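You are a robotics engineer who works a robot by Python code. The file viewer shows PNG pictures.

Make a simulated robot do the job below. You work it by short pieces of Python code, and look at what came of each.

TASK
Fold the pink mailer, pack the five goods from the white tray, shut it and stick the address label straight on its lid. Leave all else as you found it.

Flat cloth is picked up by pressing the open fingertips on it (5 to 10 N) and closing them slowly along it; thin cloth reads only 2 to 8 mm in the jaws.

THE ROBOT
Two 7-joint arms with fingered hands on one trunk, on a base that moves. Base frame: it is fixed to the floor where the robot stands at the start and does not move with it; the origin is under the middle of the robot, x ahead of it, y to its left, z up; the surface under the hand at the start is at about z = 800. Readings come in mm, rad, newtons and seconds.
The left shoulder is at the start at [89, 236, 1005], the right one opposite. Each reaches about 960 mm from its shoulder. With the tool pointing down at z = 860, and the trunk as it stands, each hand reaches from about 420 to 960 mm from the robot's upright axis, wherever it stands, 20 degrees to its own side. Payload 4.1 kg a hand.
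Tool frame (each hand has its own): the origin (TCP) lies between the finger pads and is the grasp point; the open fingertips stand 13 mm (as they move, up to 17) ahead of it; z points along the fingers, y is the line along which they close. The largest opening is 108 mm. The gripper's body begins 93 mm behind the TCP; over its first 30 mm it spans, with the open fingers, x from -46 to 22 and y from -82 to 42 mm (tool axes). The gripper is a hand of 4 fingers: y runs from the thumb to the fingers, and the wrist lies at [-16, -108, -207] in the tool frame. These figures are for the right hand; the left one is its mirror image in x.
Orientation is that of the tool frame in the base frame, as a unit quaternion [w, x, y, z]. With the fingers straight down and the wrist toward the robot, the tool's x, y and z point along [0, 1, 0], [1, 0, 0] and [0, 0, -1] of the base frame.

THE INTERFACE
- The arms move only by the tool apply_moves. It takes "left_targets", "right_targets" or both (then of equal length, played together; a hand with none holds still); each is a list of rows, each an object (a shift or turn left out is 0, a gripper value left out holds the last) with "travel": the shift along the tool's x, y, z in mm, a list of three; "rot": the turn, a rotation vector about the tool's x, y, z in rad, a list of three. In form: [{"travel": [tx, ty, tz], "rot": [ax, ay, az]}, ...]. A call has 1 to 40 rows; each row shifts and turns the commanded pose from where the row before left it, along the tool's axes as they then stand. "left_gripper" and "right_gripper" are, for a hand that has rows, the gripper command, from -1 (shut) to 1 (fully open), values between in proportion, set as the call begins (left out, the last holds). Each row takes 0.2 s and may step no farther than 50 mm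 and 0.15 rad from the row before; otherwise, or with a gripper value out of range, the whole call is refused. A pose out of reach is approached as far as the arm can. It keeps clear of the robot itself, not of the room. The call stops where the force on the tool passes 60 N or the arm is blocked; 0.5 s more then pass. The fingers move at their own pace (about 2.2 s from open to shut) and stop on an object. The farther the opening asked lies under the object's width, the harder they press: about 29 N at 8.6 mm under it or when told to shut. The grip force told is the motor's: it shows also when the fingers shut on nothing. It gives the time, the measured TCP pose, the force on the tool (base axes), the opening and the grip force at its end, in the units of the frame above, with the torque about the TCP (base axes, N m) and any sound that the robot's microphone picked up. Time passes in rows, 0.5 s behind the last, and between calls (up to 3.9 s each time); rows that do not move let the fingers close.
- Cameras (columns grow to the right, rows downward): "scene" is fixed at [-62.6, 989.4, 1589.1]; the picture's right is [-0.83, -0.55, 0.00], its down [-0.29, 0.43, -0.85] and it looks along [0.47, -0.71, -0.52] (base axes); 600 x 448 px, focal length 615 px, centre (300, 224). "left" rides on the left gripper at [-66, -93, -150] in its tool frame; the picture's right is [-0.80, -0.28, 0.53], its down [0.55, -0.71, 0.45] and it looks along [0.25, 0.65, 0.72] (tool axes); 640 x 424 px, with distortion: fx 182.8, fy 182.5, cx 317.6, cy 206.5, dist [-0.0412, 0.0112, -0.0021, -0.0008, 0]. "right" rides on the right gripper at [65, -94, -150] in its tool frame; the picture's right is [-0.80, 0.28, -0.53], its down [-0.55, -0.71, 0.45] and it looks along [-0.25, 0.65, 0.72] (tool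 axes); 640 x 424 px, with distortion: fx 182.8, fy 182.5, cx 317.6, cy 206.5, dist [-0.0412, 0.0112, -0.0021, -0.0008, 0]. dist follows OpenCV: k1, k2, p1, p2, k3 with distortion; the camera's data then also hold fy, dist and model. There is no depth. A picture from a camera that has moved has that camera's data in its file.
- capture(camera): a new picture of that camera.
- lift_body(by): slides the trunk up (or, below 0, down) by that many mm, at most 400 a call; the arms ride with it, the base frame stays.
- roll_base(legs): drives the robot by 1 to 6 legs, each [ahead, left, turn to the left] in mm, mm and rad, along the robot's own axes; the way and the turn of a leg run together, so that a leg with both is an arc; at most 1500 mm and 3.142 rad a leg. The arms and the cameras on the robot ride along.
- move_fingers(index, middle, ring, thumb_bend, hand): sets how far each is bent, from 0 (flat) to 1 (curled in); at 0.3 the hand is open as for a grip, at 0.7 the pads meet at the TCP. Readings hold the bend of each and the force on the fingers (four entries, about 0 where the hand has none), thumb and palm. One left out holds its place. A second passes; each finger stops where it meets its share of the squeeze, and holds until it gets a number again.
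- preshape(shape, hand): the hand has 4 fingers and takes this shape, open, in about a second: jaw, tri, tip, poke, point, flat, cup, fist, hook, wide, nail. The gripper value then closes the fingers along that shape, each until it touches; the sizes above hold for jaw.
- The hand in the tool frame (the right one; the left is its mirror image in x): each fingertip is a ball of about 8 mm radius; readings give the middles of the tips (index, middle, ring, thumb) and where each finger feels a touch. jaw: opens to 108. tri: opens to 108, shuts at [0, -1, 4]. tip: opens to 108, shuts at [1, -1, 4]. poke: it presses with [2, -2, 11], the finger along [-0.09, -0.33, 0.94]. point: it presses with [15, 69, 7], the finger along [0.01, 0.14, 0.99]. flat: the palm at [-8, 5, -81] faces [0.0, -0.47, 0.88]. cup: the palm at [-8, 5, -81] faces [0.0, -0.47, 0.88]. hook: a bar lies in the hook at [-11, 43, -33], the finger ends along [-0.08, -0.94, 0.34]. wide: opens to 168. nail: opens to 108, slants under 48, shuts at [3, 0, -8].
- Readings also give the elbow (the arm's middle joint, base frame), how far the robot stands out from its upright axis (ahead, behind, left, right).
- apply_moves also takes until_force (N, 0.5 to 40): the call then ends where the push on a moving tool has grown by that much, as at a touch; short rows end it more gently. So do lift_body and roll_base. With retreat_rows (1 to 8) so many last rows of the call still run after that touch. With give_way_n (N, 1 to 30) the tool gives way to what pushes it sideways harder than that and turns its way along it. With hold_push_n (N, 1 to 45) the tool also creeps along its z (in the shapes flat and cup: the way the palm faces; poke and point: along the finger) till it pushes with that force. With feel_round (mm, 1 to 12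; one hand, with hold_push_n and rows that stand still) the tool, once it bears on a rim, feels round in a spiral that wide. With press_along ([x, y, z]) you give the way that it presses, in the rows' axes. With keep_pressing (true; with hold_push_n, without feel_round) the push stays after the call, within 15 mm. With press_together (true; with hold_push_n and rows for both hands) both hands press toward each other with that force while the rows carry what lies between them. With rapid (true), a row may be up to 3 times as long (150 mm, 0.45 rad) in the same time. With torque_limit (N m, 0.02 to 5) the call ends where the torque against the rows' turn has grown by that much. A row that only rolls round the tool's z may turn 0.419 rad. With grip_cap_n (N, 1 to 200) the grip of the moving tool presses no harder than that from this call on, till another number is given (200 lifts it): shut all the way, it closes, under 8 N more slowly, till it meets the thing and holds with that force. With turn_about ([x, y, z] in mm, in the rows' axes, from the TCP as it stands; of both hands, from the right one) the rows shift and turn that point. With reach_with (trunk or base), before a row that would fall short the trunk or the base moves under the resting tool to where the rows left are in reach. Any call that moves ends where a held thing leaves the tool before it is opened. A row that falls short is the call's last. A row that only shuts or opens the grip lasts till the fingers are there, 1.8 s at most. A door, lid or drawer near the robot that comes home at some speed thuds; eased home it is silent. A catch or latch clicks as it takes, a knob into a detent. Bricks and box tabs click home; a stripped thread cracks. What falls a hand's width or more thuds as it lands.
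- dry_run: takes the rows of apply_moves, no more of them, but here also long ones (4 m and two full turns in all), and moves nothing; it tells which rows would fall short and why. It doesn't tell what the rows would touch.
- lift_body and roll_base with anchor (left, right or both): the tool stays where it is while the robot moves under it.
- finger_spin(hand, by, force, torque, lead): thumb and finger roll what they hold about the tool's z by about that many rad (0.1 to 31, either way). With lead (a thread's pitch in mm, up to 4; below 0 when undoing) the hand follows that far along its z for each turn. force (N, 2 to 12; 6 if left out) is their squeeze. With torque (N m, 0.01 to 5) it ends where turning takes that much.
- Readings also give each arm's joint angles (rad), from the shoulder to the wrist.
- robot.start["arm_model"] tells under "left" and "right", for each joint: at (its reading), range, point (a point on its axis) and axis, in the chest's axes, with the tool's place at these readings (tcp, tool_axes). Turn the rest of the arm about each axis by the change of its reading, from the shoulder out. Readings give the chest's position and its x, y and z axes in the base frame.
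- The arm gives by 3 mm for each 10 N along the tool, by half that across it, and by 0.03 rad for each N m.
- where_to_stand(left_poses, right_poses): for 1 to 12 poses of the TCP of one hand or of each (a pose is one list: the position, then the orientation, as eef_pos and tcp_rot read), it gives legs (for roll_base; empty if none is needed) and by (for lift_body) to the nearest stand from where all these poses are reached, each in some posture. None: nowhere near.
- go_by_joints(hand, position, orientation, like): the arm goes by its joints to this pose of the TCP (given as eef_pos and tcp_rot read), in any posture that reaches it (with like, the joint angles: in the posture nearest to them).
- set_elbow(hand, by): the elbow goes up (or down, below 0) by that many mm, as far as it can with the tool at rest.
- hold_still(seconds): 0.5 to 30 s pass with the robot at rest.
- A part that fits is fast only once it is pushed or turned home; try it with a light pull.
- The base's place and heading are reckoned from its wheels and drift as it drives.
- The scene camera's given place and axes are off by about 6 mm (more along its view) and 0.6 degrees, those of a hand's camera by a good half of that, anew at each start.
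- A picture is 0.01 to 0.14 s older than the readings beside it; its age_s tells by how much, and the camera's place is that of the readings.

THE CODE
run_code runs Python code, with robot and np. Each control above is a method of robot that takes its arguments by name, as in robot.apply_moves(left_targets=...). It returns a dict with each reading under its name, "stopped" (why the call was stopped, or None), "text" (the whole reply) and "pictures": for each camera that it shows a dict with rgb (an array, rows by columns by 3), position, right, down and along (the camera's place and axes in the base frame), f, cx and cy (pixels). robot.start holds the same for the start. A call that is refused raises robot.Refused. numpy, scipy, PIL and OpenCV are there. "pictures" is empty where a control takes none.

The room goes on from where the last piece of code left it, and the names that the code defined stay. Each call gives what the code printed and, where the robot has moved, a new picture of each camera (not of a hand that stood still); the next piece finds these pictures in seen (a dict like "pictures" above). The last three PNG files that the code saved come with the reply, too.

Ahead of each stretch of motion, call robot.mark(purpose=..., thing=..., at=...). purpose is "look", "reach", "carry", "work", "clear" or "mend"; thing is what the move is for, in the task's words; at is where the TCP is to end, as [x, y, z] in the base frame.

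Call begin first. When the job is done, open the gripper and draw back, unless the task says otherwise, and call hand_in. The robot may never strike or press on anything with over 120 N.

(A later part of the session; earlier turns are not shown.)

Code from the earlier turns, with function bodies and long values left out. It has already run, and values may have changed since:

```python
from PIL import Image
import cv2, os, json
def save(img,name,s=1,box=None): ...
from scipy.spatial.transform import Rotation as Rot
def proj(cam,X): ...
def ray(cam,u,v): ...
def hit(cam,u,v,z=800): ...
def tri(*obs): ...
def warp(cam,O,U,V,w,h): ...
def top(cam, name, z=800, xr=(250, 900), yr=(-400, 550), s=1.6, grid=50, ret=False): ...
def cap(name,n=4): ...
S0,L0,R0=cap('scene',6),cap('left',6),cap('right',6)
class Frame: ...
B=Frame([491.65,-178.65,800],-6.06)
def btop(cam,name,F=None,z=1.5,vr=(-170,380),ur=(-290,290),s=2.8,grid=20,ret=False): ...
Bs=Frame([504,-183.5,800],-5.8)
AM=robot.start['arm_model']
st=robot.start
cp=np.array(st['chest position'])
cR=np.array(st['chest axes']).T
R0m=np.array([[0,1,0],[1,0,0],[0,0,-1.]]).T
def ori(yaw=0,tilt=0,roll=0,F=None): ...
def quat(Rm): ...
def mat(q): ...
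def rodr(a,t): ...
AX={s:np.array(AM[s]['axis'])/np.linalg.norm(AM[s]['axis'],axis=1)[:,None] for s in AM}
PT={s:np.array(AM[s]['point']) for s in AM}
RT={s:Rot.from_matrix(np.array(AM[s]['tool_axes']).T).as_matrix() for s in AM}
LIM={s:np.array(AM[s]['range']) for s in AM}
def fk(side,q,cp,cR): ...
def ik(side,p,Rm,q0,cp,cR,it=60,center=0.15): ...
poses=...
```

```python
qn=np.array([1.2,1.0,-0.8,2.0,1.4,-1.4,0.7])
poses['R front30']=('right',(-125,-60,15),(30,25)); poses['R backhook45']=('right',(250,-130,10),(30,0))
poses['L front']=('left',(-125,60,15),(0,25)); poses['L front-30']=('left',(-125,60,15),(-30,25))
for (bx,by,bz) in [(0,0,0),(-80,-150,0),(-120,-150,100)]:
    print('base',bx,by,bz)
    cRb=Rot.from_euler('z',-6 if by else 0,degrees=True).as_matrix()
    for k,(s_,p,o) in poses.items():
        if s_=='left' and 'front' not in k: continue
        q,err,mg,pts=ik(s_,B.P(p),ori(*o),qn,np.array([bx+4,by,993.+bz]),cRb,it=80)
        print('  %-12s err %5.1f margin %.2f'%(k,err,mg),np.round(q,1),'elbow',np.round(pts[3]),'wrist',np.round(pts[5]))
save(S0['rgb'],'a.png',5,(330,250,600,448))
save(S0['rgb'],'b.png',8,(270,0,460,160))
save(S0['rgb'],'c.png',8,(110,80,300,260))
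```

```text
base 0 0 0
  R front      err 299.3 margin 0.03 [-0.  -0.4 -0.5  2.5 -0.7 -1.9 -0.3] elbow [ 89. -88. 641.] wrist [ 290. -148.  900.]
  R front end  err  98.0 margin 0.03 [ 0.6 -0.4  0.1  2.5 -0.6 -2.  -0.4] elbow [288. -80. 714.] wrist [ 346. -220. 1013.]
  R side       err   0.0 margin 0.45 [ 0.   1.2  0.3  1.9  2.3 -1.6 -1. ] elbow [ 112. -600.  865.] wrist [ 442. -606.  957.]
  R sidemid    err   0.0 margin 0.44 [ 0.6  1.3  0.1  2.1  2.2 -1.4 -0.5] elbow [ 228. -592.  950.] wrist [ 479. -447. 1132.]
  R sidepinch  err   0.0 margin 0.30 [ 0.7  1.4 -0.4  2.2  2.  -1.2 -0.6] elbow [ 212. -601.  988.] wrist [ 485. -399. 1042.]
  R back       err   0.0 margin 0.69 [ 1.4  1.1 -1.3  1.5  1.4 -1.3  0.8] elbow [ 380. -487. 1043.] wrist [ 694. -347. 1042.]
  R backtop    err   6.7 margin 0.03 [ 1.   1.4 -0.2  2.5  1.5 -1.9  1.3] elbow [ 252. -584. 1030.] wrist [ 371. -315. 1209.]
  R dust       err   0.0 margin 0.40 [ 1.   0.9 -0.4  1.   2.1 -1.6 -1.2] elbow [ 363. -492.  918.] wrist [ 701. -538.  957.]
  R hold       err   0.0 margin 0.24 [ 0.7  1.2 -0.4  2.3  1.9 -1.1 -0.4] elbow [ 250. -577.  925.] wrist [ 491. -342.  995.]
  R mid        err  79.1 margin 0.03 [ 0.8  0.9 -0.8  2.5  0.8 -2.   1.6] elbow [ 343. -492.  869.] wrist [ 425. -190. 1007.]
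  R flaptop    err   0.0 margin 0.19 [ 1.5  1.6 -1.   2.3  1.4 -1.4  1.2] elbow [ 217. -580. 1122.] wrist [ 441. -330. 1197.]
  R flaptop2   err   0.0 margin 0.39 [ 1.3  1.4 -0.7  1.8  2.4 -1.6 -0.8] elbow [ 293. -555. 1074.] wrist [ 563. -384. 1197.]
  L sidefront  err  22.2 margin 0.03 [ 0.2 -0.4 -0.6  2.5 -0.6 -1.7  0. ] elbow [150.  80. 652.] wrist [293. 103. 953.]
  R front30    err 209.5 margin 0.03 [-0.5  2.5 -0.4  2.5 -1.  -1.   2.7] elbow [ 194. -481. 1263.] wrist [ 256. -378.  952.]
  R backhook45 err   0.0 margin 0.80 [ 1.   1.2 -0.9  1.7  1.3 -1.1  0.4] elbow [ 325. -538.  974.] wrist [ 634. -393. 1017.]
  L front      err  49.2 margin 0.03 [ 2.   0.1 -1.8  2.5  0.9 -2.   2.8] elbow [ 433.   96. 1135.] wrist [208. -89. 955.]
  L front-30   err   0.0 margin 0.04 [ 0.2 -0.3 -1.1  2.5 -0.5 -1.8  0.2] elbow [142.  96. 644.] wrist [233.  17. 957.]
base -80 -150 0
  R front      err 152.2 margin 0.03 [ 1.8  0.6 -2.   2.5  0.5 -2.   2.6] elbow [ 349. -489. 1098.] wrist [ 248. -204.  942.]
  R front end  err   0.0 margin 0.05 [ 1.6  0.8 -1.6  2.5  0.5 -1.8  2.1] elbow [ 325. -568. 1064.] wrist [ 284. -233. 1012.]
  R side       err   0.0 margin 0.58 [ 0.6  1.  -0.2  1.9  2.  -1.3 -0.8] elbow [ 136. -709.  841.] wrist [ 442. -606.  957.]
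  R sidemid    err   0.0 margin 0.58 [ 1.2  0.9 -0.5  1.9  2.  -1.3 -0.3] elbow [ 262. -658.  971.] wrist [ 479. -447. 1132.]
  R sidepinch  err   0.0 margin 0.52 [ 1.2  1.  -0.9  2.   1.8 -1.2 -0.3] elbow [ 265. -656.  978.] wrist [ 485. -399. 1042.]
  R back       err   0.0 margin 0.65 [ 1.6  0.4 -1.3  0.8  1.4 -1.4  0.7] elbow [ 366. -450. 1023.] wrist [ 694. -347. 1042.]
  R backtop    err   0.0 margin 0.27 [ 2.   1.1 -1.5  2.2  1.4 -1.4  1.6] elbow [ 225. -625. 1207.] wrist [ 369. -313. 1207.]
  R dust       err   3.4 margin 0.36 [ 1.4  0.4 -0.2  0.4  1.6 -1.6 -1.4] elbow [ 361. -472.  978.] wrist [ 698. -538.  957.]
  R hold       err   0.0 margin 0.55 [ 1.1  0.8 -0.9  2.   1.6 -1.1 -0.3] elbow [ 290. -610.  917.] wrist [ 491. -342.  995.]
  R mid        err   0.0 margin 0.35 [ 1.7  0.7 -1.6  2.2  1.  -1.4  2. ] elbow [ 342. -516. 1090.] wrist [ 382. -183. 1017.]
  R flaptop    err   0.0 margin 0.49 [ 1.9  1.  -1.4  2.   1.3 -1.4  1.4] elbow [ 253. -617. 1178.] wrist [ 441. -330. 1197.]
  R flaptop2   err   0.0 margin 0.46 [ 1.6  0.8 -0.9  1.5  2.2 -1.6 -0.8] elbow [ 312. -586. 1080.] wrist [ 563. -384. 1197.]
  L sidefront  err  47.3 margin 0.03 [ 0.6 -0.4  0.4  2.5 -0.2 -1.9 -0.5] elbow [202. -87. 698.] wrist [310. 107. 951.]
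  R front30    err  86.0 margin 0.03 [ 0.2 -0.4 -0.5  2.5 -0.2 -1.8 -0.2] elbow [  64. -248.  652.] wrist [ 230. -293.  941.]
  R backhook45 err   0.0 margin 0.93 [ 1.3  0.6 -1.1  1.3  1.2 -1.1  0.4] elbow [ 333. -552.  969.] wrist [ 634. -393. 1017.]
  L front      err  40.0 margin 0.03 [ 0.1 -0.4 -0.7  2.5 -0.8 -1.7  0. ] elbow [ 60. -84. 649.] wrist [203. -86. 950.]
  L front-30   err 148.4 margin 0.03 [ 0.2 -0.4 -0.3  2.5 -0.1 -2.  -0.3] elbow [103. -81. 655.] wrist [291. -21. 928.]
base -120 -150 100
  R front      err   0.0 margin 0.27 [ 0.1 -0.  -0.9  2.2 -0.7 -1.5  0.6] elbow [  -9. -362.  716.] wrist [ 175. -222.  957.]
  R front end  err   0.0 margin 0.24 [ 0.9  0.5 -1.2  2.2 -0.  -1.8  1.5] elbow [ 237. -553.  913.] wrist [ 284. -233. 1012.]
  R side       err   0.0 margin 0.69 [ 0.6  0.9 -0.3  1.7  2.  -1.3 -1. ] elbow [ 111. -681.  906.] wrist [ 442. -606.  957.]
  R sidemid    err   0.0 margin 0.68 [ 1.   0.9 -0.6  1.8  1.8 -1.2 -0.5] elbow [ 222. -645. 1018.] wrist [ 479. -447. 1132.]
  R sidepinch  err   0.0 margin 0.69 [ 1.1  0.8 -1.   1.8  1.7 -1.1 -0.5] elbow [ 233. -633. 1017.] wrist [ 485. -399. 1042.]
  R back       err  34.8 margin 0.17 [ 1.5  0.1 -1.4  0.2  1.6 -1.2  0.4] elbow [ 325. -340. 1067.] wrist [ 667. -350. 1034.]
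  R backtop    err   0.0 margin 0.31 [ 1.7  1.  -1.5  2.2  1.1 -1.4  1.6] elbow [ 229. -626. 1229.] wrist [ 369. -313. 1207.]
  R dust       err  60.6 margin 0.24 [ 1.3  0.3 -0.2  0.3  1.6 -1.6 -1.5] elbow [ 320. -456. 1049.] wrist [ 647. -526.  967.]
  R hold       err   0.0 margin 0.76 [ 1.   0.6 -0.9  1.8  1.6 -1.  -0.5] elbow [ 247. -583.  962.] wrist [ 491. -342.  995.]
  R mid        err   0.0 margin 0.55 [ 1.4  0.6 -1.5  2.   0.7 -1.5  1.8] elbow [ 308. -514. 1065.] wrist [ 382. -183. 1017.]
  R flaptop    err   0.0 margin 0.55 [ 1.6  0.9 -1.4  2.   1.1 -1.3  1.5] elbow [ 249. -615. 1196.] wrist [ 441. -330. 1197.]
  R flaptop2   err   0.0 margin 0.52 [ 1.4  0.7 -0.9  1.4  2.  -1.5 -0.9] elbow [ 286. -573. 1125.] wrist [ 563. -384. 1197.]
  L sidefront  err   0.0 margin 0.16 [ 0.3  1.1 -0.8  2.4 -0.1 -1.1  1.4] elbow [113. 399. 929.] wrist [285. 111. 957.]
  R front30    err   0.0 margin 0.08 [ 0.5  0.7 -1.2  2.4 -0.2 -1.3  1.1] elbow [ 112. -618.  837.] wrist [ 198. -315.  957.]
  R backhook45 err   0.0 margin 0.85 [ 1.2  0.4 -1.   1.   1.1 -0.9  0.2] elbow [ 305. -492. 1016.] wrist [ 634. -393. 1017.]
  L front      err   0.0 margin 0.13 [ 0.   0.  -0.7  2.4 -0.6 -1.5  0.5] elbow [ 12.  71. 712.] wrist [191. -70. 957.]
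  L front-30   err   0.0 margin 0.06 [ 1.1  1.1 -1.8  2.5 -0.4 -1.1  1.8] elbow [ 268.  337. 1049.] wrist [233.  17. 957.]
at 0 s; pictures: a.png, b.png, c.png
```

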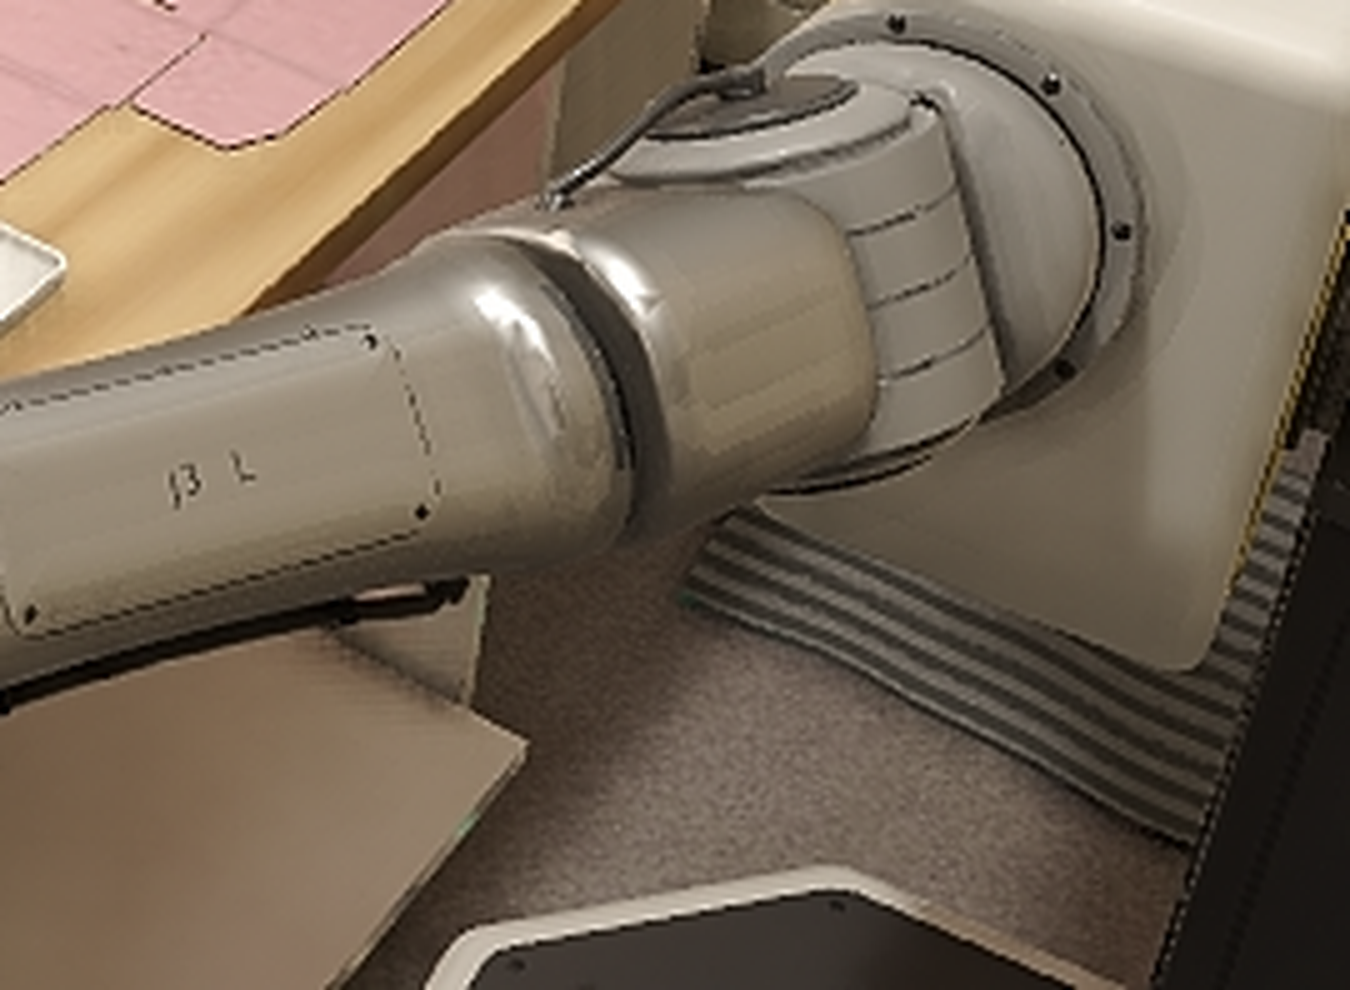

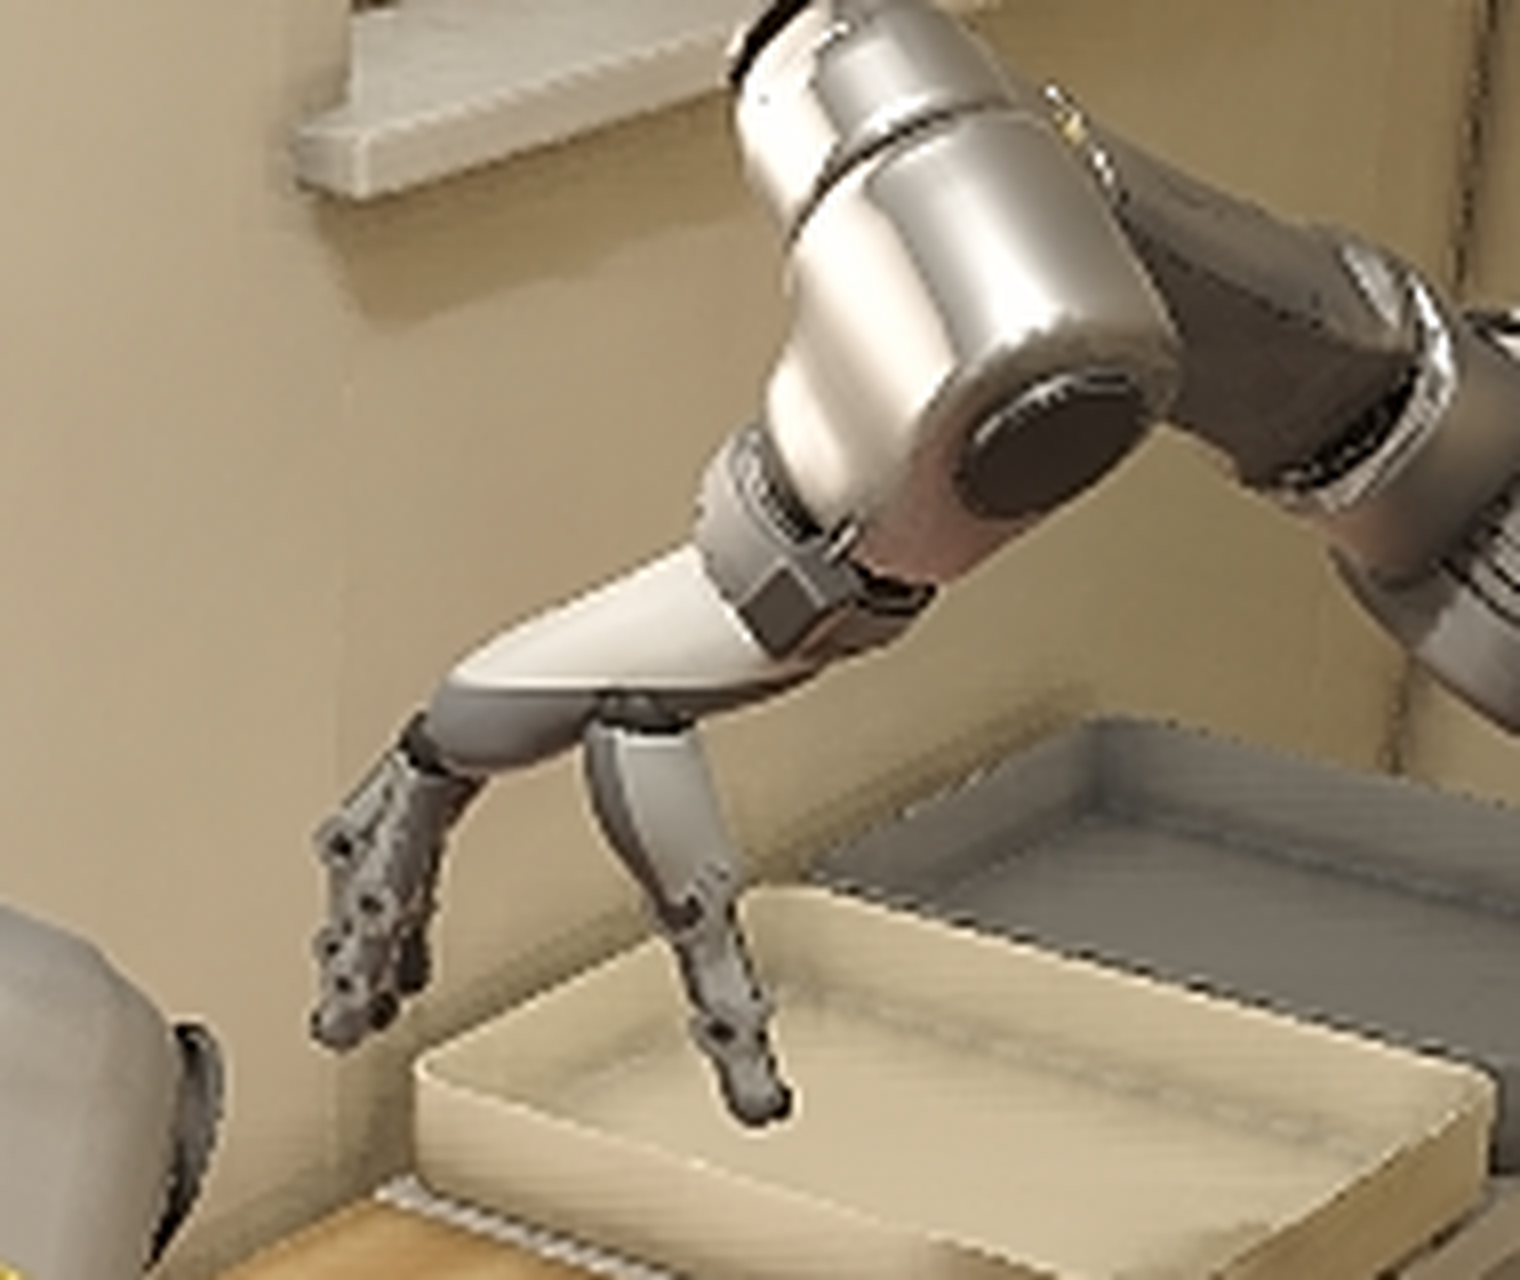

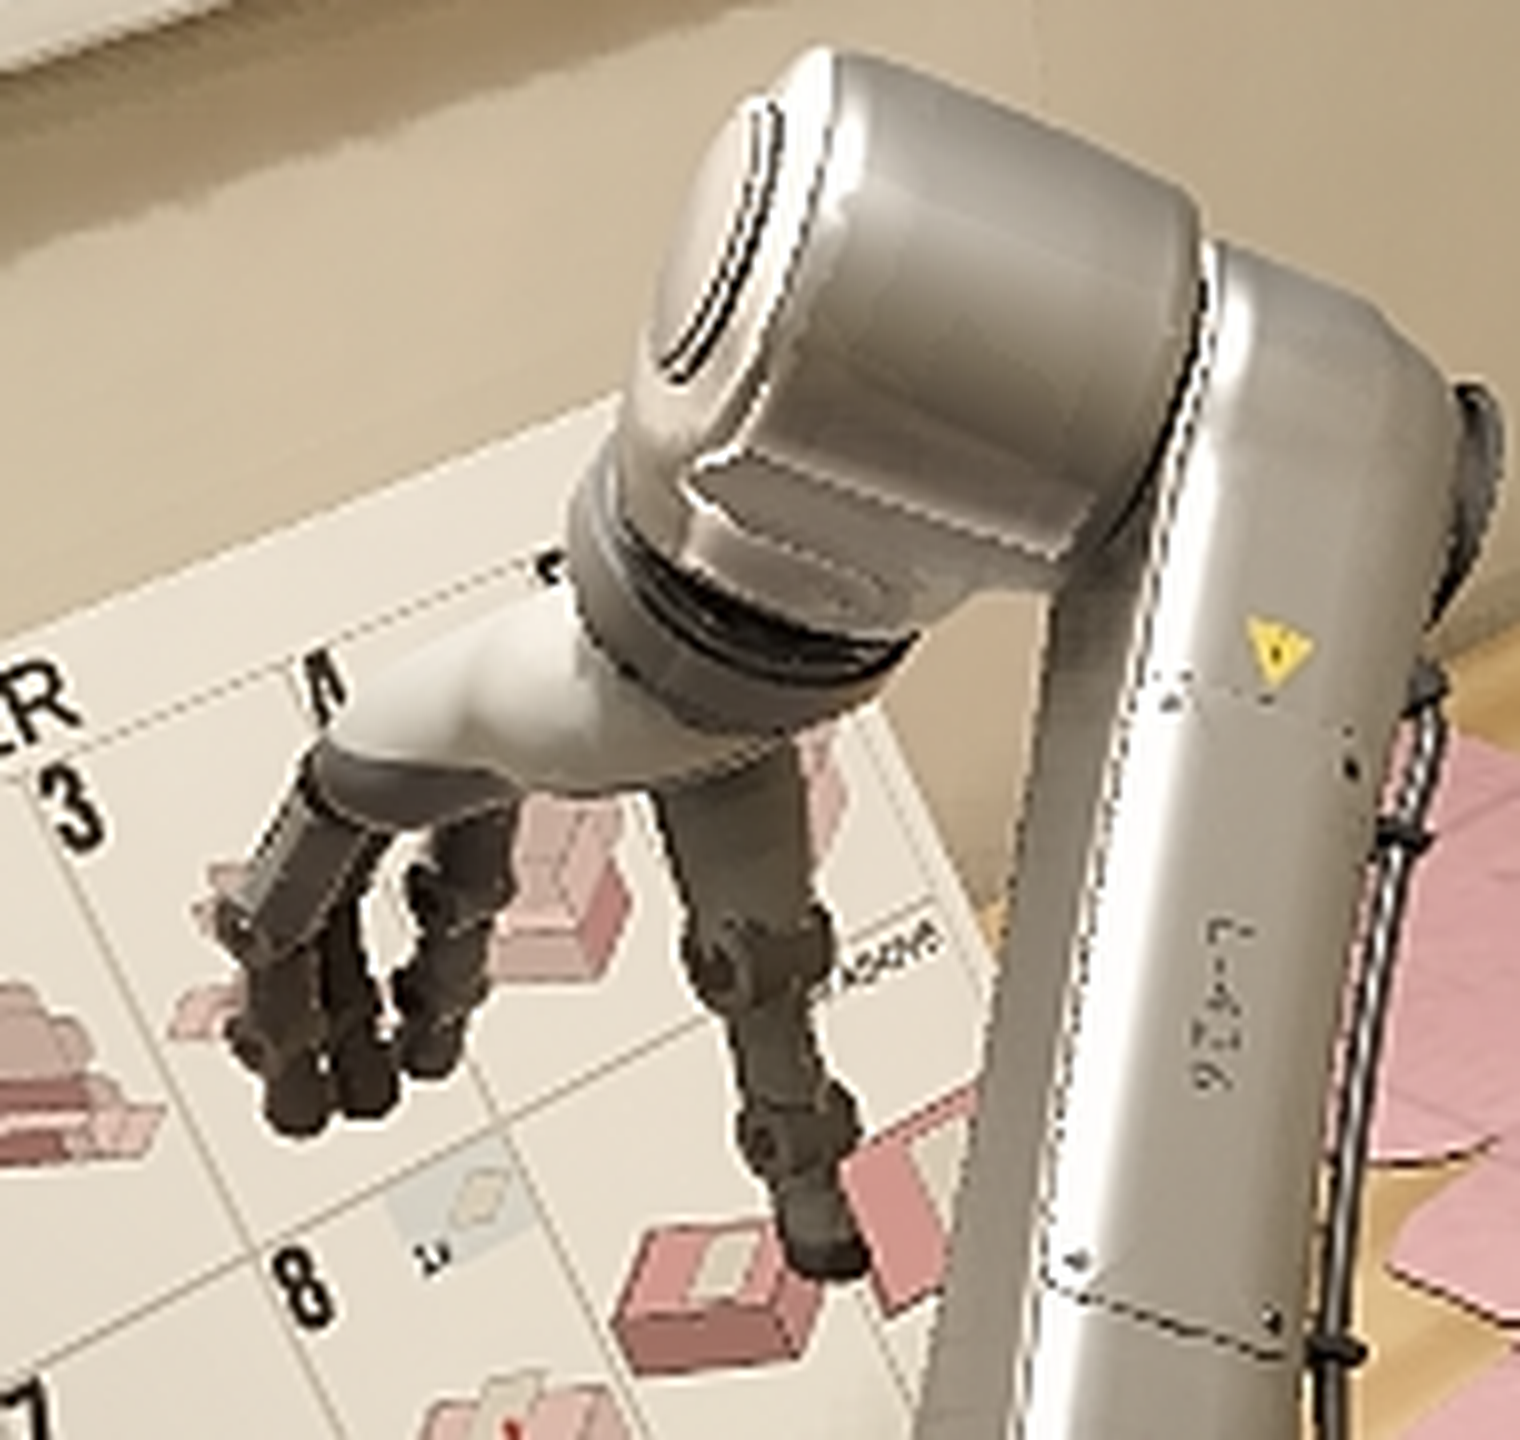

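```python
pR=np.array(st['right_eef_pos']); RR_=mat(st['right_tcp_rot'])
def plane_hit(cam,u,v,p0,n):
    d=ray(cam,u,v); return cam['position']+d*((p0-cam['position'])@n)/(d@n)
def tl(X): return np.round((X-pR)@RR_,1)
for nm,(u,v),x in [('itip',(322.2,200.6),9),('dip',(323.6,193.9),18),('pip',(334.2,185),21),('mcp',(364,171),18),('ttip',(298.3,307.8),-7),('ip',(302.2,292.8),6),('mp',(322.8,267.8),10),('tbase',(380,216.7),10),('nailL',(292.5,316),0),('nailR',(304,317),-12)]:
    print(nm,tl(plane_hit(R0,u,v,pR+RR_[:,0]*x,RR_[:,0])))
for t in st['right_fingertips']: print(np.round(proj(R0,pR+RR_@np.array(t)),1),np.round(proj(S0,pR+RR_@np.array(t)),1))
for nm,a,b in [('ip',(359.75,128.75),(302.2,292.8)),('mp',(355.4,114),(322.8,267.8)),('tb',(350,89.4),(380,216.7)),('pip',(312.5,105.4),(334.2,185)),('dip',(312.9,122.9),(323.6,193.9)),('dip2',(311.2,118.1),(323.6,193.9)),('pip2',(316.5,112.9),(334.2,185)),('tip',(364.4,137),(298.3,307.8))]:
    X,e=tri((S0,*a),(R0,*b)); print(nm,tl(X),e)
print('rug',hit(S0,466,369,0),hit(S0,568,419,0))
print('base',hit(S0,497,424,250),hit(S0,420,437,250),hit(S0,497,424,350))
print('sill',tri((S0,633/2.5,92/2.5),(R0,1143/2.5,257/2.5)))
print('sill2',tri((S0,780/2.5,42/2.5),(R0,1315/2.5,460/2.5)))
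print('beige tray corner',hit(S0,1045/2.5,405/2.5,850),hit(S0,1045/2.5,440/2.5,800), hit(S0,1045/2.5,405/2.5,840))
```

```text
itip [ 9.  59.7  4.3]
dip [ 18.   48.6 -16.9]
pip [ 21.   38.2 -44.2]
mcp [ 18.   24.8 -83.1]
ttip [ -7.  -59.6   6.3]
ip [  6.  -55.  -20.1]
mp [ 10.  -42.7 -47.6]
tbase [ 10.  -22.8 -95.1]
nailL [ -0.  -68.8  -3.6]
nailR [-12.  -65.1   0.9]
[322.6 200.3] [317.4 130.5]
[335.  207.4] [321.2 127.4]
[347.2 213.5] [325.4 123.2]
[300.2 308.6] [369. 139.]
ip [ 10.5 -51.8 -25.3] [5.1, 5.1]
mp [ 16.4 -42.6 -57.3] [4.9, 4.9]
tb [  14.3  -24.5 -103.3] [5.3, 5.3]
pip [ 18.1  58.6 -45.5] [13.9, 13.9]
dip [ 14.7  64.4 -10. ] [5.9, 5.9]
dip2 [ 17.   63.5 -18. ] [11.1, 11.1]
pip2 [ 16.4  55.6 -36.3] [4.8, 4.8]
tip [  0.2 -58.   -4.7] [4.6, 4.6]
rug [ 332.97114112 -683.33223581    0.        ] [ -26.38417986 -649.77463989    0.        ]
base [ 125.21511917 -266.92167042  250.        ] [ 282.34796745 -110.57189903  250.        ] [ 111.1896454  -173.10330955  350.        ]
sill (array([ 879.76356049, -224.45799313, 1196.34944795]), [0.7, 0.7])
sill2 (array([ 865.64980106, -469.62431104, 1198.74999469]), [0.5, 0.5])
beige tray corner [ 518.67706641 -478.96806951  850.        ] [ 520.00777754 -493.90461892  800.        ] [ 526.54172703 -498.83504379  840.        ]
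at 0 s; pictures: none, as the robot has not moved
```

```python
poses={'Rfront':('right',(-122,-50,12),(15,20)),'Rfront0':('right',(-122,-50,12),(0,20)),'Rfront35':('right',(-122,-50,12),(35,20)),'Rfend':('right',(-15,-50,70),(15,20)),'Rside':('right',(-20,-245,15),(90,20)),'Rsidemid':('right',(0,-110,160),(90,10)),
'Rback':('right',(255,-135,10),(15,-20)),'Rbacktop':('right',(0,-135,200),(15,0)),'Rdust':('right',(215,-150,15),(75,20)),'Rhold':('right',(-20,-30,10),(70,0)),
'Lhold':('left',(10,50,12),(-65,0)),'Lside':('left',(0,245,15),(-80,20)),'Lpin':('left',(120,340,20),(0,0)),'Lmid':('left',(0,-40,20),(-30,0))}
for (bx,by,bz) in [(-100,-100,60),(-130,-60,60),(-130,-100,60),(-130,-140,60),(-160,-100,60),(-130,-100,140),(-160,-100,0),(-160,-140,0)]:
    out=[]
    for k,(s_,p,o) in poses.items():
        q,err,mg,pts=ik(s_,B.P(p),ori(*o),qn,np.array([bx+4,by,993.+bz]),np.eye(3),it=70)
        out.append('%s %s'%(k,('%.2f'%mg if err<1 else 'X%d'%err))+(' e%d,%d'%(pts[3][0],pts[3][2]) if 'front' in k else ''))
    print(bx,by,bz,' | '.join(out))
```

```text
-100 -100 60 Rfront X37 e5,702 | Rfront0 0.06 e21,684 | Rfront35 X80 e44,705 | Rfend 0.08 | Rside 0.66 | Rsidemid 0.56 | Rback 0.72 | Rbacktop 0.19 | Rdust 0.74 | Rhold 0.34 | Lhold 0.61 | Lside 0.74 | Lpin 0.78 | Lmid 0.58
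-130 -60 60 Rfront X24 e16,706 | Rfront0 0.06 e17,684 | Rfront35 0.04 e190,1154 | Rfend 0.12 | Rside 0.57 | Rsidemid 0.65 | Rback X23 | Rbacktop 0.29 | Rdust 0.55 | Rhold 0.44 | Lhold 0.78 | Lside 0.82 | Lpin 0.86 | Lmid 0.76
-130 -100 60 Rfront 0.04 e10,691 | Rfront0 0.12 e24,685 | Rfront35 0.04 e239,1171 | Rfend 0.14 | Rside 0.63 | Rsidemid 0.67 | Rback X20 | Rbacktop 0.28 | Rdust 0.68 | Rhold 0.45 | Lhold 0.73 | Lside 0.77 | Lpin 0.89 | Lmid 0.67
-130 -140 60 Rfront 0.09 e32,684 | Rfront0 0.19 e30,688 | Rfront35 0.03 e24,705 | Rfend 0.17 | Rside 0.70 | Rsidemid 0.65 | Rback X20 | Rbacktop 0.28 | Rdust 0.75 | Rhold 0.46 | Lhold 0.68 | Lside 0.71 | Lpin 0.92 | Lmid 0.60
-160 -100 60 Rfront 0.09 e28,686 | Rfront0 0.19 e21,689 | Rfront35 0.07 e178,1078 | Rfend 0.23 | Rside 0.61 | Rsidemid 0.67 | Rback X58 | Rbacktop 0.38 | Rdust X18 | Rhold 0.56 | Lhold 0.85 | Lside 0.73 | Lpin 0.91 | Lmid 0.78
-130 -100 140 Rfront 0.12 e45,804 | Rfront0 0.22 e-13,752 | Rfront35 0.11 e123,962 | Rfend 0.25 | Rside 0.67 | Rsidemid 0.65 | Rback X33 | Rbacktop 0.24 | Rdust 0.43 | Rhold 0.51 | Lhold 0.79 | Lside 0.81 | Lpin 0.96 | Lmid 0.75
-160 -100 0 Rfront 0.06 e72,658 | Rfront0 X36 e230,878 | Rfront35 X2 e89,672 | Rfend 0.19 | Rside 0.57 | Rsidemid 0.61 | Rback X54 | Rbacktop 0.45 | Rdust X11 | Rhold 0.54 | Lhold 0.84 | Lside 0.69 | Lpin 0.86 | Lmid 0.75
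-160 -140 0 Rfront 0.12 e75,657 | Rfront0 X24 e271,949 | Rfront35 0.04 e89,658 | Rfend 0.22 | Rside 0.63 | Rsidemid 0.65 | Rback X54 | Rbacktop 0.45 | Rdust 0.47 | Rhold 0.55 | Lhold 0.79 | Lside 0.64 | Lpin 0.88 | Lmid 0.67
at 0 s; pictures: none, as the robot has not moved
```

```python
poses={'Rfront':('right',(-122,-60,12),(180,-20)),'Rfront150':('right',(-122,-60,12),(150,-20)),'Rfend':('right',(-25,-60,70),(170,-20)),'Rside':('right',(-20,-245,15),(-90,-20)),'RsideT':('right',(-20,-245,15),(90,20)),'Rsidemid':('right',(0,-110,160),(90,10)),'Rsidemid-':('right',(0,-110,160),(-90,-20)),
'Rback':('right',(255,-135,10),(15,-20)),'Rbacktop':('right',(0,-135,200),(15,-10)),'Rdust':('right',(215,-150,15),(75,20)),'Rhold':('right',(-20,-30,10),(70,0)),
'Lhold':('left',(10,50,12),(-65,0)),'Lside':('left',(0,245,15),(-80,20)),'Lside90':('left',(0,245,15),(90,-20)),'Lside180':('left',(-45,245,15),(-180,-20)),'Lpin':('left',(120,340,20),(0,0)),'Lmid':('left',(0,-40,20),(-30,0))}
for (bx,by,bz) in [(0,0,0),(0,0,100),(-80,0,0),(-80,-80,0),(-80,-80,100),(-100,-140,0)]:
    out=[]
    for k,(s_,p,o) in poses.items():
        best=None
        for q7 in (-1.5,0.5,2.0):
            qq=qn.copy(); qq[6]=q7
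            q,err,mg,pts=ik(s_,B.P(p),ori(*o),qq,np.array([bx+4,by,993.+bz]),np.eye(3),it=50)
            if best is None or (err-mg)<(best[1]-best[2]): best=(q,err,mg,pts)
        q,err,mg,pts=best
        out.append('%s %s'%(k,('%.2f q7 %.1f'%(mg,q[6]) if err<1 else 'X%d'%err)))
    print(bx,by,bz,' | '.join(out))
```

```text
0 0 0 Rfront X60 | Rfront150 X57 | Rfend 0.24 q7 -1.6 | Rside 0.09 q7 2.6 | RsideT 0.49 q7 -1.0 | Rsidemid 0.43 q7 -0.5 | Rsidemid- 0.22 q7 2.8 | Rback 0.68 q7 0.5 | Rbacktop 0.16 q7 1.0 | Rdust 0.69 q7 -0.9 | Rhold 0.04 q7 0.1 | Lhold 0.43 q7 0.6 | Lside 0.29 q7 -0.3 | Lside90 0.22 q7 2.8 | Lside180 0.35 q7 -1.6 | Lpin 0.39 q7 1.3 | Lmid 0.52 q7 1.5
0 0 100 Rfront X66 | Rfront150 X61 | Rfend 0.19 q7 -1.5 | Rside 0.12 q7 2.7 | RsideT 0.59 q7 -1.2 | Rsidemid 0.35 q7 -0.6 | Rsidemid- 0.11 q7 2.9 | Rback 0.78 q7 0.5 | Rbacktop 0.04 q7 1.0 | Rdust 0.76 q7 -1.0 | Rhold 0.08 q7 0.0 | Lhold 0.49 q7 0.5 | Lside 0.35 q7 -0.5 | Lside90 X39 | Lside180 0.35 q7 -1.6 | Lpin 0.46 q7 1.2 | Lmid 0.58 q7 1.5
-80 0 0 Rfront 0.14 q7 -1.6 | Rfront150 0.14 q7 -1.2 | Rfend 0.44 q7 -1.7 | Rside 0.33 q7 2.6 | RsideT 0.48 q7 -1.1 | Rsidemid 0.56 q7 -0.6 | Rsidemid- 0.34 q7 2.7 | Rback 0.65 q7 0.2 | Rbacktop 0.38 q7 0.9 | Rdust 0.59 q7 -1.1 | Rhold 0.28 q7 0.0 | Lhold 0.69 q7 0.3 | Lside 0.58 q7 -0.5 | Lside90 0.25 q7 2.8 | Lside180 0.49 q7 -1.8 | Lpin 0.69 q7 1.1 | Lmid 0.72 q7 1.3
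-80 -80 0 Rfront 0.18 q7 -1.5 | Rfront150 0.17 q7 -1.0 | Rfend 0.48 q7 -1.6 | Rside 0.22 q7 2.8 | RsideT 0.62 q7 -0.9 | Rsidemid 0.56 q7 -0.4 | Rsidemid- 0.26 q7 2.7 | Rback 0.66 q7 0.4 | Rbacktop 0.33 q7 1.1 | Rdust 0.73 q7 -0.9 | Rhold 0.26 q7 0.2 | Lhold 0.55 q7 0.3 | Lside 0.62 q7 -0.6 | Lside90 0.22 q7 2.8 | Lside180 0.48 q7 -1.9 | Lpin 0.67 q7 1.0 | Lmid 0.54 q7 1.2
-80 -80 100 Rfront 0.18 q7 -1.5 | Rfront150 0.17 q7 -1.0 | Rfend 0.49 q7 -1.6 | Rside 0.18 q7 2.8 | RsideT 0.69 q7 -1.1 | Rsidemid 0.49 q7 -0.5 | Rsidemid- 0.17 q7 2.8 | Rback 0.77 q7 0.4 | Rbacktop 0.22 q7 1.1 | Rdust 0.79 q7 -1.0 | Rhold 0.31 q7 0.1 | Lhold 0.60 q7 0.2 | Lside 0.68 q7 -0.8 | Lside90 0.14 q7 2.9 | Lside180 0.54 q7 -1.9 | Lpin 0.73 q7 1.0 | Lmid 0.61 q7 1.1
-100 -140 0 Rfront 0.31 q7 -1.4 | Rfront150 0.28 q7 -0.9 | Rfend 0.48 q7 -1.5 | Rside 0.13 q7 2.9 | RsideT 0.58 q7 -0.8 | Rsidemid 0.58 q7 -0.3 | Rsidemid- 0.27 q7 2.7 | Rback 0.66 q7 0.4 | Rbacktop 0.39 q7 1.2 | Rdust 0.79 q7 -0.8 | Rhold 0.34 q7 0.3 | Lhold 0.56 q7 0.1 | Lside 0.73 q7 -0.8 | Lside90 0.32 q7 2.7 | Lside180 0.45 q7 -2.1 | Lpin 0.77 q7 0.8 | Lmid 0.48 q7 1.1
at 0 s; pictures: none, as the robot has not moved
```

```python
cur=dict(robot.start); LOG=[]
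def upd(r,show=True,hands=('left','right')):
    global cur
    cur.update({k:v for k,v in r.items() if k not in('pictures','text')}); cur['text']=r.get('text',''); 
    LOG.append({k:v for k,v in r.items() if k!='pictures'})
    if show:
        print('t',r.get('time'),'stopped:',r.get('stopped'), '| '+' '.join(l for l in r['text'].split('\n') if ':' not in l or 'sound' in l or 'heard' in l or 'short' in l))
        for h in hands:
            print(' ',h,'box',np.round(B.inv(r[h+'_eef_pos']),1),'F',np.round(np.array(r[h+'_contact_force'])@B.R,1),'w',r[h+'_gripper_width'],'g',r[h+'_gripper_force'],'ff',r[h+'_finger forces'])
    return r
def pose(h): return np.array(cur[h+'_eef_pos'],float),mat(cur[h+'_tcp_rot'])
def tips(h):
    p,Rm=pose(h); return p+np.array(cur[h+'_fingertips'])@Rm.T
robot.mark(purpose='reach',thing='pink mailer',at=[447,-238,1058])
r=upd(robot.roll_base(legs=[[-105,-130,0]])); print(r['text']); print(r['pictures'].keys())
r=upd(robot.preshape(shape='nail',hand='right')); print(r['text'])
```

```text
t 2.1 stopped: None | 
  left box [-78.9 414.4 264.6] F [-0.4 -0.4  0.3] w 107.4 g 0.0 ff [0.0, 0.0, 0.0, 0.1, 0.0, 0.0]
  right box [-38.1 -61.8 257. ] F [ 0.5 -0.1 -0.6] w 107.6 g 0.1 ff [0.0, 0.0, 0.1, 0.0, 0.0, 0.0]
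time: 2.1
left_eef_pos: [456.9, 241.8, 1064.6]
left_tcp_rot: [-0.001, 0.706, 0.708, -0.001]
left_contact_force: [-0.4, -0.4, 0.3]
left_torque: [-0.03, -0.02, 0.0]
left_gripper_width: 107.4
left_gripper_force: 0.0
left_shape: jaw
left_bend: [0.3, 0.3, 0.3, 0.3]
left_finger forces: [0.0, 0.0, 0.0, 0.1, 0.0, 0.0]
left_fingertips: [[-9.3, 61.1, 4.2], [10.3, 61.8, 3.8], [28.1, 62.2, -0.9], [7.4, -61.1, 1.9]]
left_joint angles: [1.093, 1.36, -0.255, 2.086, 1.449, -1.827, 0.873]
left_elbow: [170.7, 440.1, 1043.6]
right_eef_pos: [447.2, -236.1, 1057.0]
right_tcp_rot: [0.0, 0.706, 0.708, -0.002]
right_contact_force: [0.5, -0.2, -0.6]
right_torque: [-0.02, -0.02, 0.0]
right_gripper_width: 107.6
right_gripper_force: 0.1
right_shape: jaw
right_bend: [0.3, 0.3, 0.3, 0.3]
right_finger forces: [0.0, 0.0, 0.1, 0.0, 0.0, 0.0]
right_fingertips: [[8.5, 60.9, 4.6], [-10.5, 62.9, 4.3], [-27.3, 62.0, -0.3], [-6.8, -60.5, 1.8]]
right_joint angles: [1.723, 1.002, -0.866, 1.805, -1.745, 1.792, -2.018]
right_elbow: [288.5, -560.6, 1146.7]
trunk travel left (down, up): [-500.0, 440.0]
robot x, y, heading: [-107.7, -129.4, 0.0]
stands out: [646.0, 289.0, 652.0, 506.0]
chest position: [-102.7, -129.8, 992.6]
chest axes: [[1.0, 0.0015, -0.0042], [-0.0015, 1.0, -0.0011], [0.0042, 0.0011, 1.0]]
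dict_keys([])
t 3.0 stopped: None | 
  left box [-79.4 414.4 265.1] F [ 0.1 -0.2  0.1] w 107.4 g 0.0 ff [0.1, 0.0, 0.1, 0.1, 0.0, 0.0]
  right box [-38.6 -61.9 257.3] F [-0.1  0.1  0.3] w 103.5 g 0.1 ff [0.1, 0.0, 0.0, 0.0, 0.1, 0.1]
time: 3.0
left_eef_pos: [456.4, 241.8, 1065.1]
left_tcp_rot: [-0.001, 0.706, 0.708, -0.001]
left_contact_force: [0.1, -0.2, 0.1]
left_torque: [0.0, -0.01, -0.01]
left_gripper_width: 107.4
left_gripper_force: 0.0
left_shape: jaw
left_bend: [0.3, 0.3, 0.3, 0.3]
left_finger forces: [0.1, 0.0, 0.1, 0.1, 0.0, 0.0]
left_fingertips: [[-9.3, 61.1, 4.2], [10.3, 61.8, 3.8], [28.1, 62.2, -0.9], [7.4, -61.1, 1.9]]
left_joint angles: [1.093, 1.36, -0.255, 2.086, 1.449, -1.827, 0.874]
left_elbow: [170.7, 440.1, 1043.6]
right_eef_pos: [446.7, -236.1, 1057.3]
right_tcp_rot: [0.0, 0.706, 0.708, -0.002]
right_contact_force: [-0.1, 0.1, 0.3]
right_torque: [-0.01, 0.0, 0.03]
right_gripper_width: 103.5
right_gripper_force: 0.1
right_shape: nail
right_bend: [0.32, 0.91, 0.94, 0.31]
right_finger forces: [0.1, 0.0, 0.0, 0.0, 0.1, 0.1]
right_fingertips: [[0.4, 56.7, 3.4], [-9.7, -4.2, -47.9], [-27.4, -7.8, -58.3], [-6.8, -60.5, 1.8]]
right_joint angles: [1.723, 1.002, -0.866, 1.805, -1.745, 1.792, -2.016]
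right_elbow: [289.5, -561.3, 1150.5]
trunk travel left (down, up): [-500.0, 440.0]
robot x, y, heading: [-107.7, -129.3, 0.0]
stands out: [646.0, 289.0, 652.0, 507.0]
chest position: [-103.0, -129.8, 992.7]
chest axes: [[1.0, 0.0016, -0.0038], [-0.0016, 1.0, -0.0009], [0.0038, 0.0009, 1.0]]
at 3 s; pictures: scene, right, left
```

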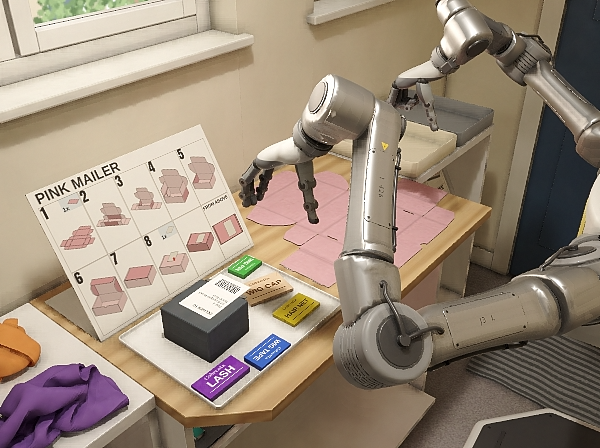

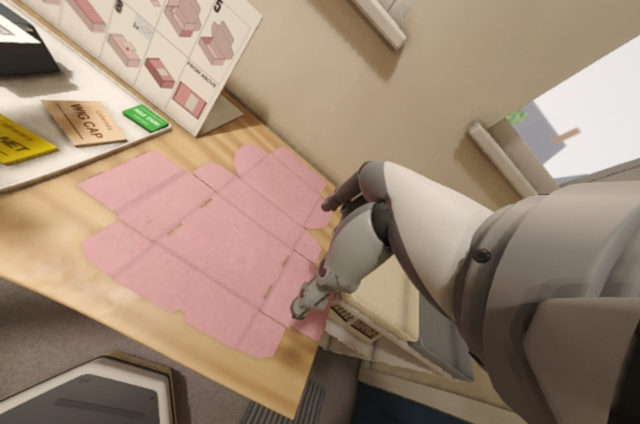

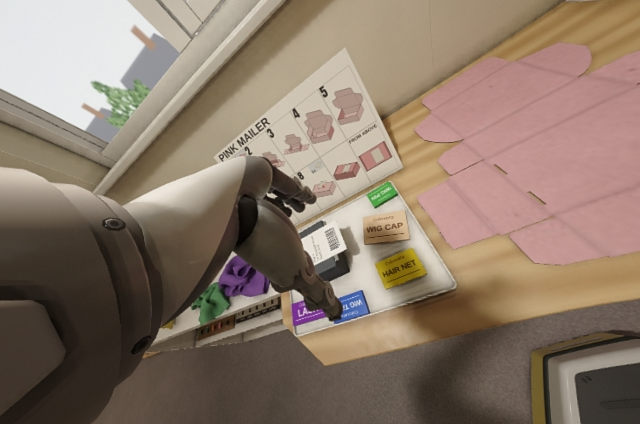

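```python
from scipy.optimize import least_squares
from scipy.ndimage import map_coordinates, gaussian_filter1d
S1,L1,R1=cap('scene',4),cap('left',4),cap('right',4)
CAL={k:np.zeros(6) for k in('scene','left','right')}
def corr(cam,name,c=None):
    c=CAL[name] if c is None else c
    M=np.stack([cam['right'],cam['down'],cam['along']],1); M=Rot.from_matrix(M).as_matrix()
    M2=M@Rot.from_rotvec(np.radians(c[:3])).as_matrix()
    o=dict(cam); o['position']=cam['position']+M@c[3:]; o['right'],o['down'],o['along']=M2.T; return o
def rays(cam,uv):
    x=(uv[:,0]-cam['cx'])/cam['f']; y=(uv[:,1]-cam['cy'])/cam.get('fy',cam['f'])
    if cam.get('dist') is not None:
        k1,k2,p1,p2,k3=cam['dist']; x0,y0=x,y
        for i in range(25):
            r2=x*x+y*y; rad=1+k1*r2+k2*r2*r2
            x,y=(x0-(2*p1*x*y+p2*(r2+2*x*x)))/rad,(y0-(p1*(r2+2*y*y)+2*p2*x*y))/rad
    return np.stack([x,y,np.ones_like(x)],1)
def pink(cam):
    a=cam['rgb'].astype(float); return (a[...,0]+a[...,2]-2*a[...,1])/(a[...,1]+20)
# straight edges of the flat blank: (p0,p1, id) in (v,u), u>0 half; outward normal computed
ED=[((-147,15),(-147,108),'fw'),((-144,118),(-142.3,156),'et'),((-126,182),(-82,182),'ee'),((-71.3,200),(-68.7,262),'is'),((-65,267),(-56,267),'ie'),((-22,267),(22,267),'ie'),((56,267),(65,267),'ie'),((68.7,262),(71.3,200),'is'),
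((82,182),(126,182),'ee'),((142.3,156),(143.3,135),'et2'),((220,169.5),(258,169.5),'de'),((266,164),(284,112),'dt'),((298,101),(338,101),'ts'),((359,72),(359,2),'te')]
IDS=sorted(set(e[2] for e in ED))
def edge_samples():
    out=[]
    for a,b,i in ED:
        a=np.array(a,float);b=np.array(b,float); L_=np.linalg.norm(b-a); t=(b-a)/L_; n=np.array([-t[1],t[0]])
        for s in np.linspace(0,L_,max(2,int(L_/6))):
            for sg in(1,-1): out.append(((a+t*s)*[1,sg],n*[1,sg],IDS.index(i)))
    return out
ES=edge_samples()
def find_edges(cam,name,F,rng=9,z=0):
    c=corr(cam,name); pk=pink(cam); res=[]; ss=np.arange(-rng-5,rng+5.01,0.25); H,W=pk.shape
    for p,n,i in ES:
        Q=p+ss[:,None]*n; uv=proj(c,F.P(np.c_[Q,np.full(len(Q),z)]))
        if uv.min()<2 or uv[:,0].max()>W-2 or uv[:,1].max()>H-2: continue
        val=map_coordinates(pk,[uv[:,1]-.5,uv[:,0]-.5],order=1); g=gaussian_filter1d(val,4,order=1)
        k=20+np.argmin(g[20:-20]); a,b=val[k-18:k-12].mean(),val[k+12:k+18].mean()
        if a>0.2 and b<0.06 and a-b>0.25:
            mid=(a+b)/2; seg=val[k-12:k+13]; j=np.where((seg[:-1]>=mid)&(seg[1:]<mid))[0]
            if len(j)!=1: continue
            j=j[0]; f=(seg[j]-mid)/(seg[j]-seg[j+1]); kk=k-12+j
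            res.append((uv[kk]*(1-f)+uv[kk+1]*f,p,n,i,np.linalg.norm(uv[kk+1]-uv[kk])*4))
    return res
VIEWS=[('scene',S0,1),('left',L0,0),('right',R0,0),('left',L1,1),('right',R1,1),('scene',S1,1)]
B=Frame([491.65,-178.65,800],-6.06)
def bundle(VIEWS,x0=None,rng=9,Finit=None,zprior=(801.5,3)):
    data=[]
    for j,(name,cam,ep) in enumerate(VIEWS):
        F=(Finit or {}).get(name,B)
        e=find_edges(cam,name,F,rng)
        data.append((rays(cam,np.array([a[0] for a in e])),np.array([a[1] for a in e]),np.array([a[2] for a in e]),np.array([a[3] for a in e]),np.array([a[4] for a in e])))
    def res(x,rep=False):
        out=[]; cal={'scene':x[4:10],'left':x[10:16],'right':x[16:22]}; od=x[22:25]; off=x[25:]
        for (name,cam,ep),(d,p,n,i,sc) in zip(VIEWS,data):
            c=corr(cam,name,cal[name]); D=d@np.stack([c['right'],c['down'],c['along']])
            X=c['position']+D*((x[2]-c['position'][2])/D[:,2])[:,None]
            F=Frame([x[0]+od[0]*(ep==0),x[1]+od[1]*(ep==0),x[2]],x[3]+od[2]*(ep==0)); q=F.inv(X)[:,:2]
            e=(((q-p)*n).sum(1)-off[i])
            if rep: print(name,len(e),'rms mm',np.round(np.sqrt(np.mean(e**2)),2),'med',np.round(np.median(np.abs(e)),2))
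            out.append(e*sc/0.8)
        out+= [x[4:7]/0.4,x[7:10]/4,x[10:13]/0.25,x[13:16]/2,x[16:19]/0.25,x[19:22]/2,od/np.array([3,3,0.3]),off/1.5,[(x[2]-zprior[0])/zprior[1]]]
        return np.concatenate(out)
    if x0 is None: x0=np.r_[B.o,B.yaw,np.zeros(21+len(IDS))]
    s=least_squares(res,x0,loss='soft_l1'); res(s.x,True); x=s.x
    CAL['scene'],CAL['left'],CAL['right']=x[4:10],x[10:16],x[16:22]
    print('blank',np.round(x[:4],2),'odo',np.round(x[22:25],2)); print({k:np.round(v,2).tolist() for k,v in CAL.items()}); print(dict(zip(IDS,np.round(x[25:],1))))
    return x
xb=bundle(VIEWS,Finit={'scene':Bs}); B=Frame(xb[:3],xb[3])
xb=bundle(VIEWS,xb,rng=5); B=Frame(xb[:3],xb[3])
btop(corr(R1,'right'),'a.png',z=0,vr=(-210,380),s=2.4); btop(corr(L1,'left'),'b.png',z=0,vr=(-210,380),s=2.4); save(S1['rgb'],'c.png',6,(150,230,340,420))
```

```text
scene 4 rms mm 0.45 med 0.4
left 44 rms mm 0.86 med 0.2
right 42 rms mm 0.59 med 0.36
left 49 rms mm 0.66 med 0.26
right 79 rms mm 0.55 med 0.27
scene 16 rms mm 0.69 med 0.49
blank [ 490.91 -177.03  798.56   -6.02] odo [1.08 0.36 0.26]
{'scene': [-0.22, 0.28, 0.37, 0.93, 0.69, -0.8], 'left': [-0.29, 0.13, -0.12, 1.06, -3.98, -0.07], 'right': [-0.07, 0.13, -0.13, -1.45, -0.84, -1.73]}
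{'de': np.float64(0.1), 'dt': np.float64(-0.1), 'ee': np.float64(0.4), 'et': np.float64(0.7), 'et2': np.float64(1.0), 'fw': np.float64(0.3), 'ie': np.float64(-0.3), 'is': np.float64(0.1), 'te': np.float64(-1.0), 'ts': np.float64(0.2)}
scene 4 rms mm 0.89 med 0.93
left 48 rms mm 0.49 med 0.18
right 49 rms mm 0.68 med 0.36
left 54 rms mm 0.49 med 0.28
right 82 rms mm 0.54 med 0.3
scene 13 rms mm 1.18 med 0.87
blank [ 491.24 -176.78  798.55   -6.03] odo [0.88 0.27 0.21]
{'scene': [-0.2, 0.21, 0.69, 0.9, 0.62, -1.61], 'left': [-0.27, 0.08, -0.06, 0.87, -4.48, -0.24], 'right': [-0.03, 0.09, -0.09, -1.45, -0.64, -1.11]}
{'de': np.float64(0.3), 'dt': np.float64(-0.5), 'ee': np.float64(0.2), 'et': np.float64(0.5), 'et2': np.float64(0.9), 'fw': np.float64(0.3), 'ie': np.float64(-0.3), 'is': np.float64(0.1), 'te': np.float64(-1.1), 'ts': np.float64(0.4)}
at 3 s; pictures: a.png, b.png, c.png
```

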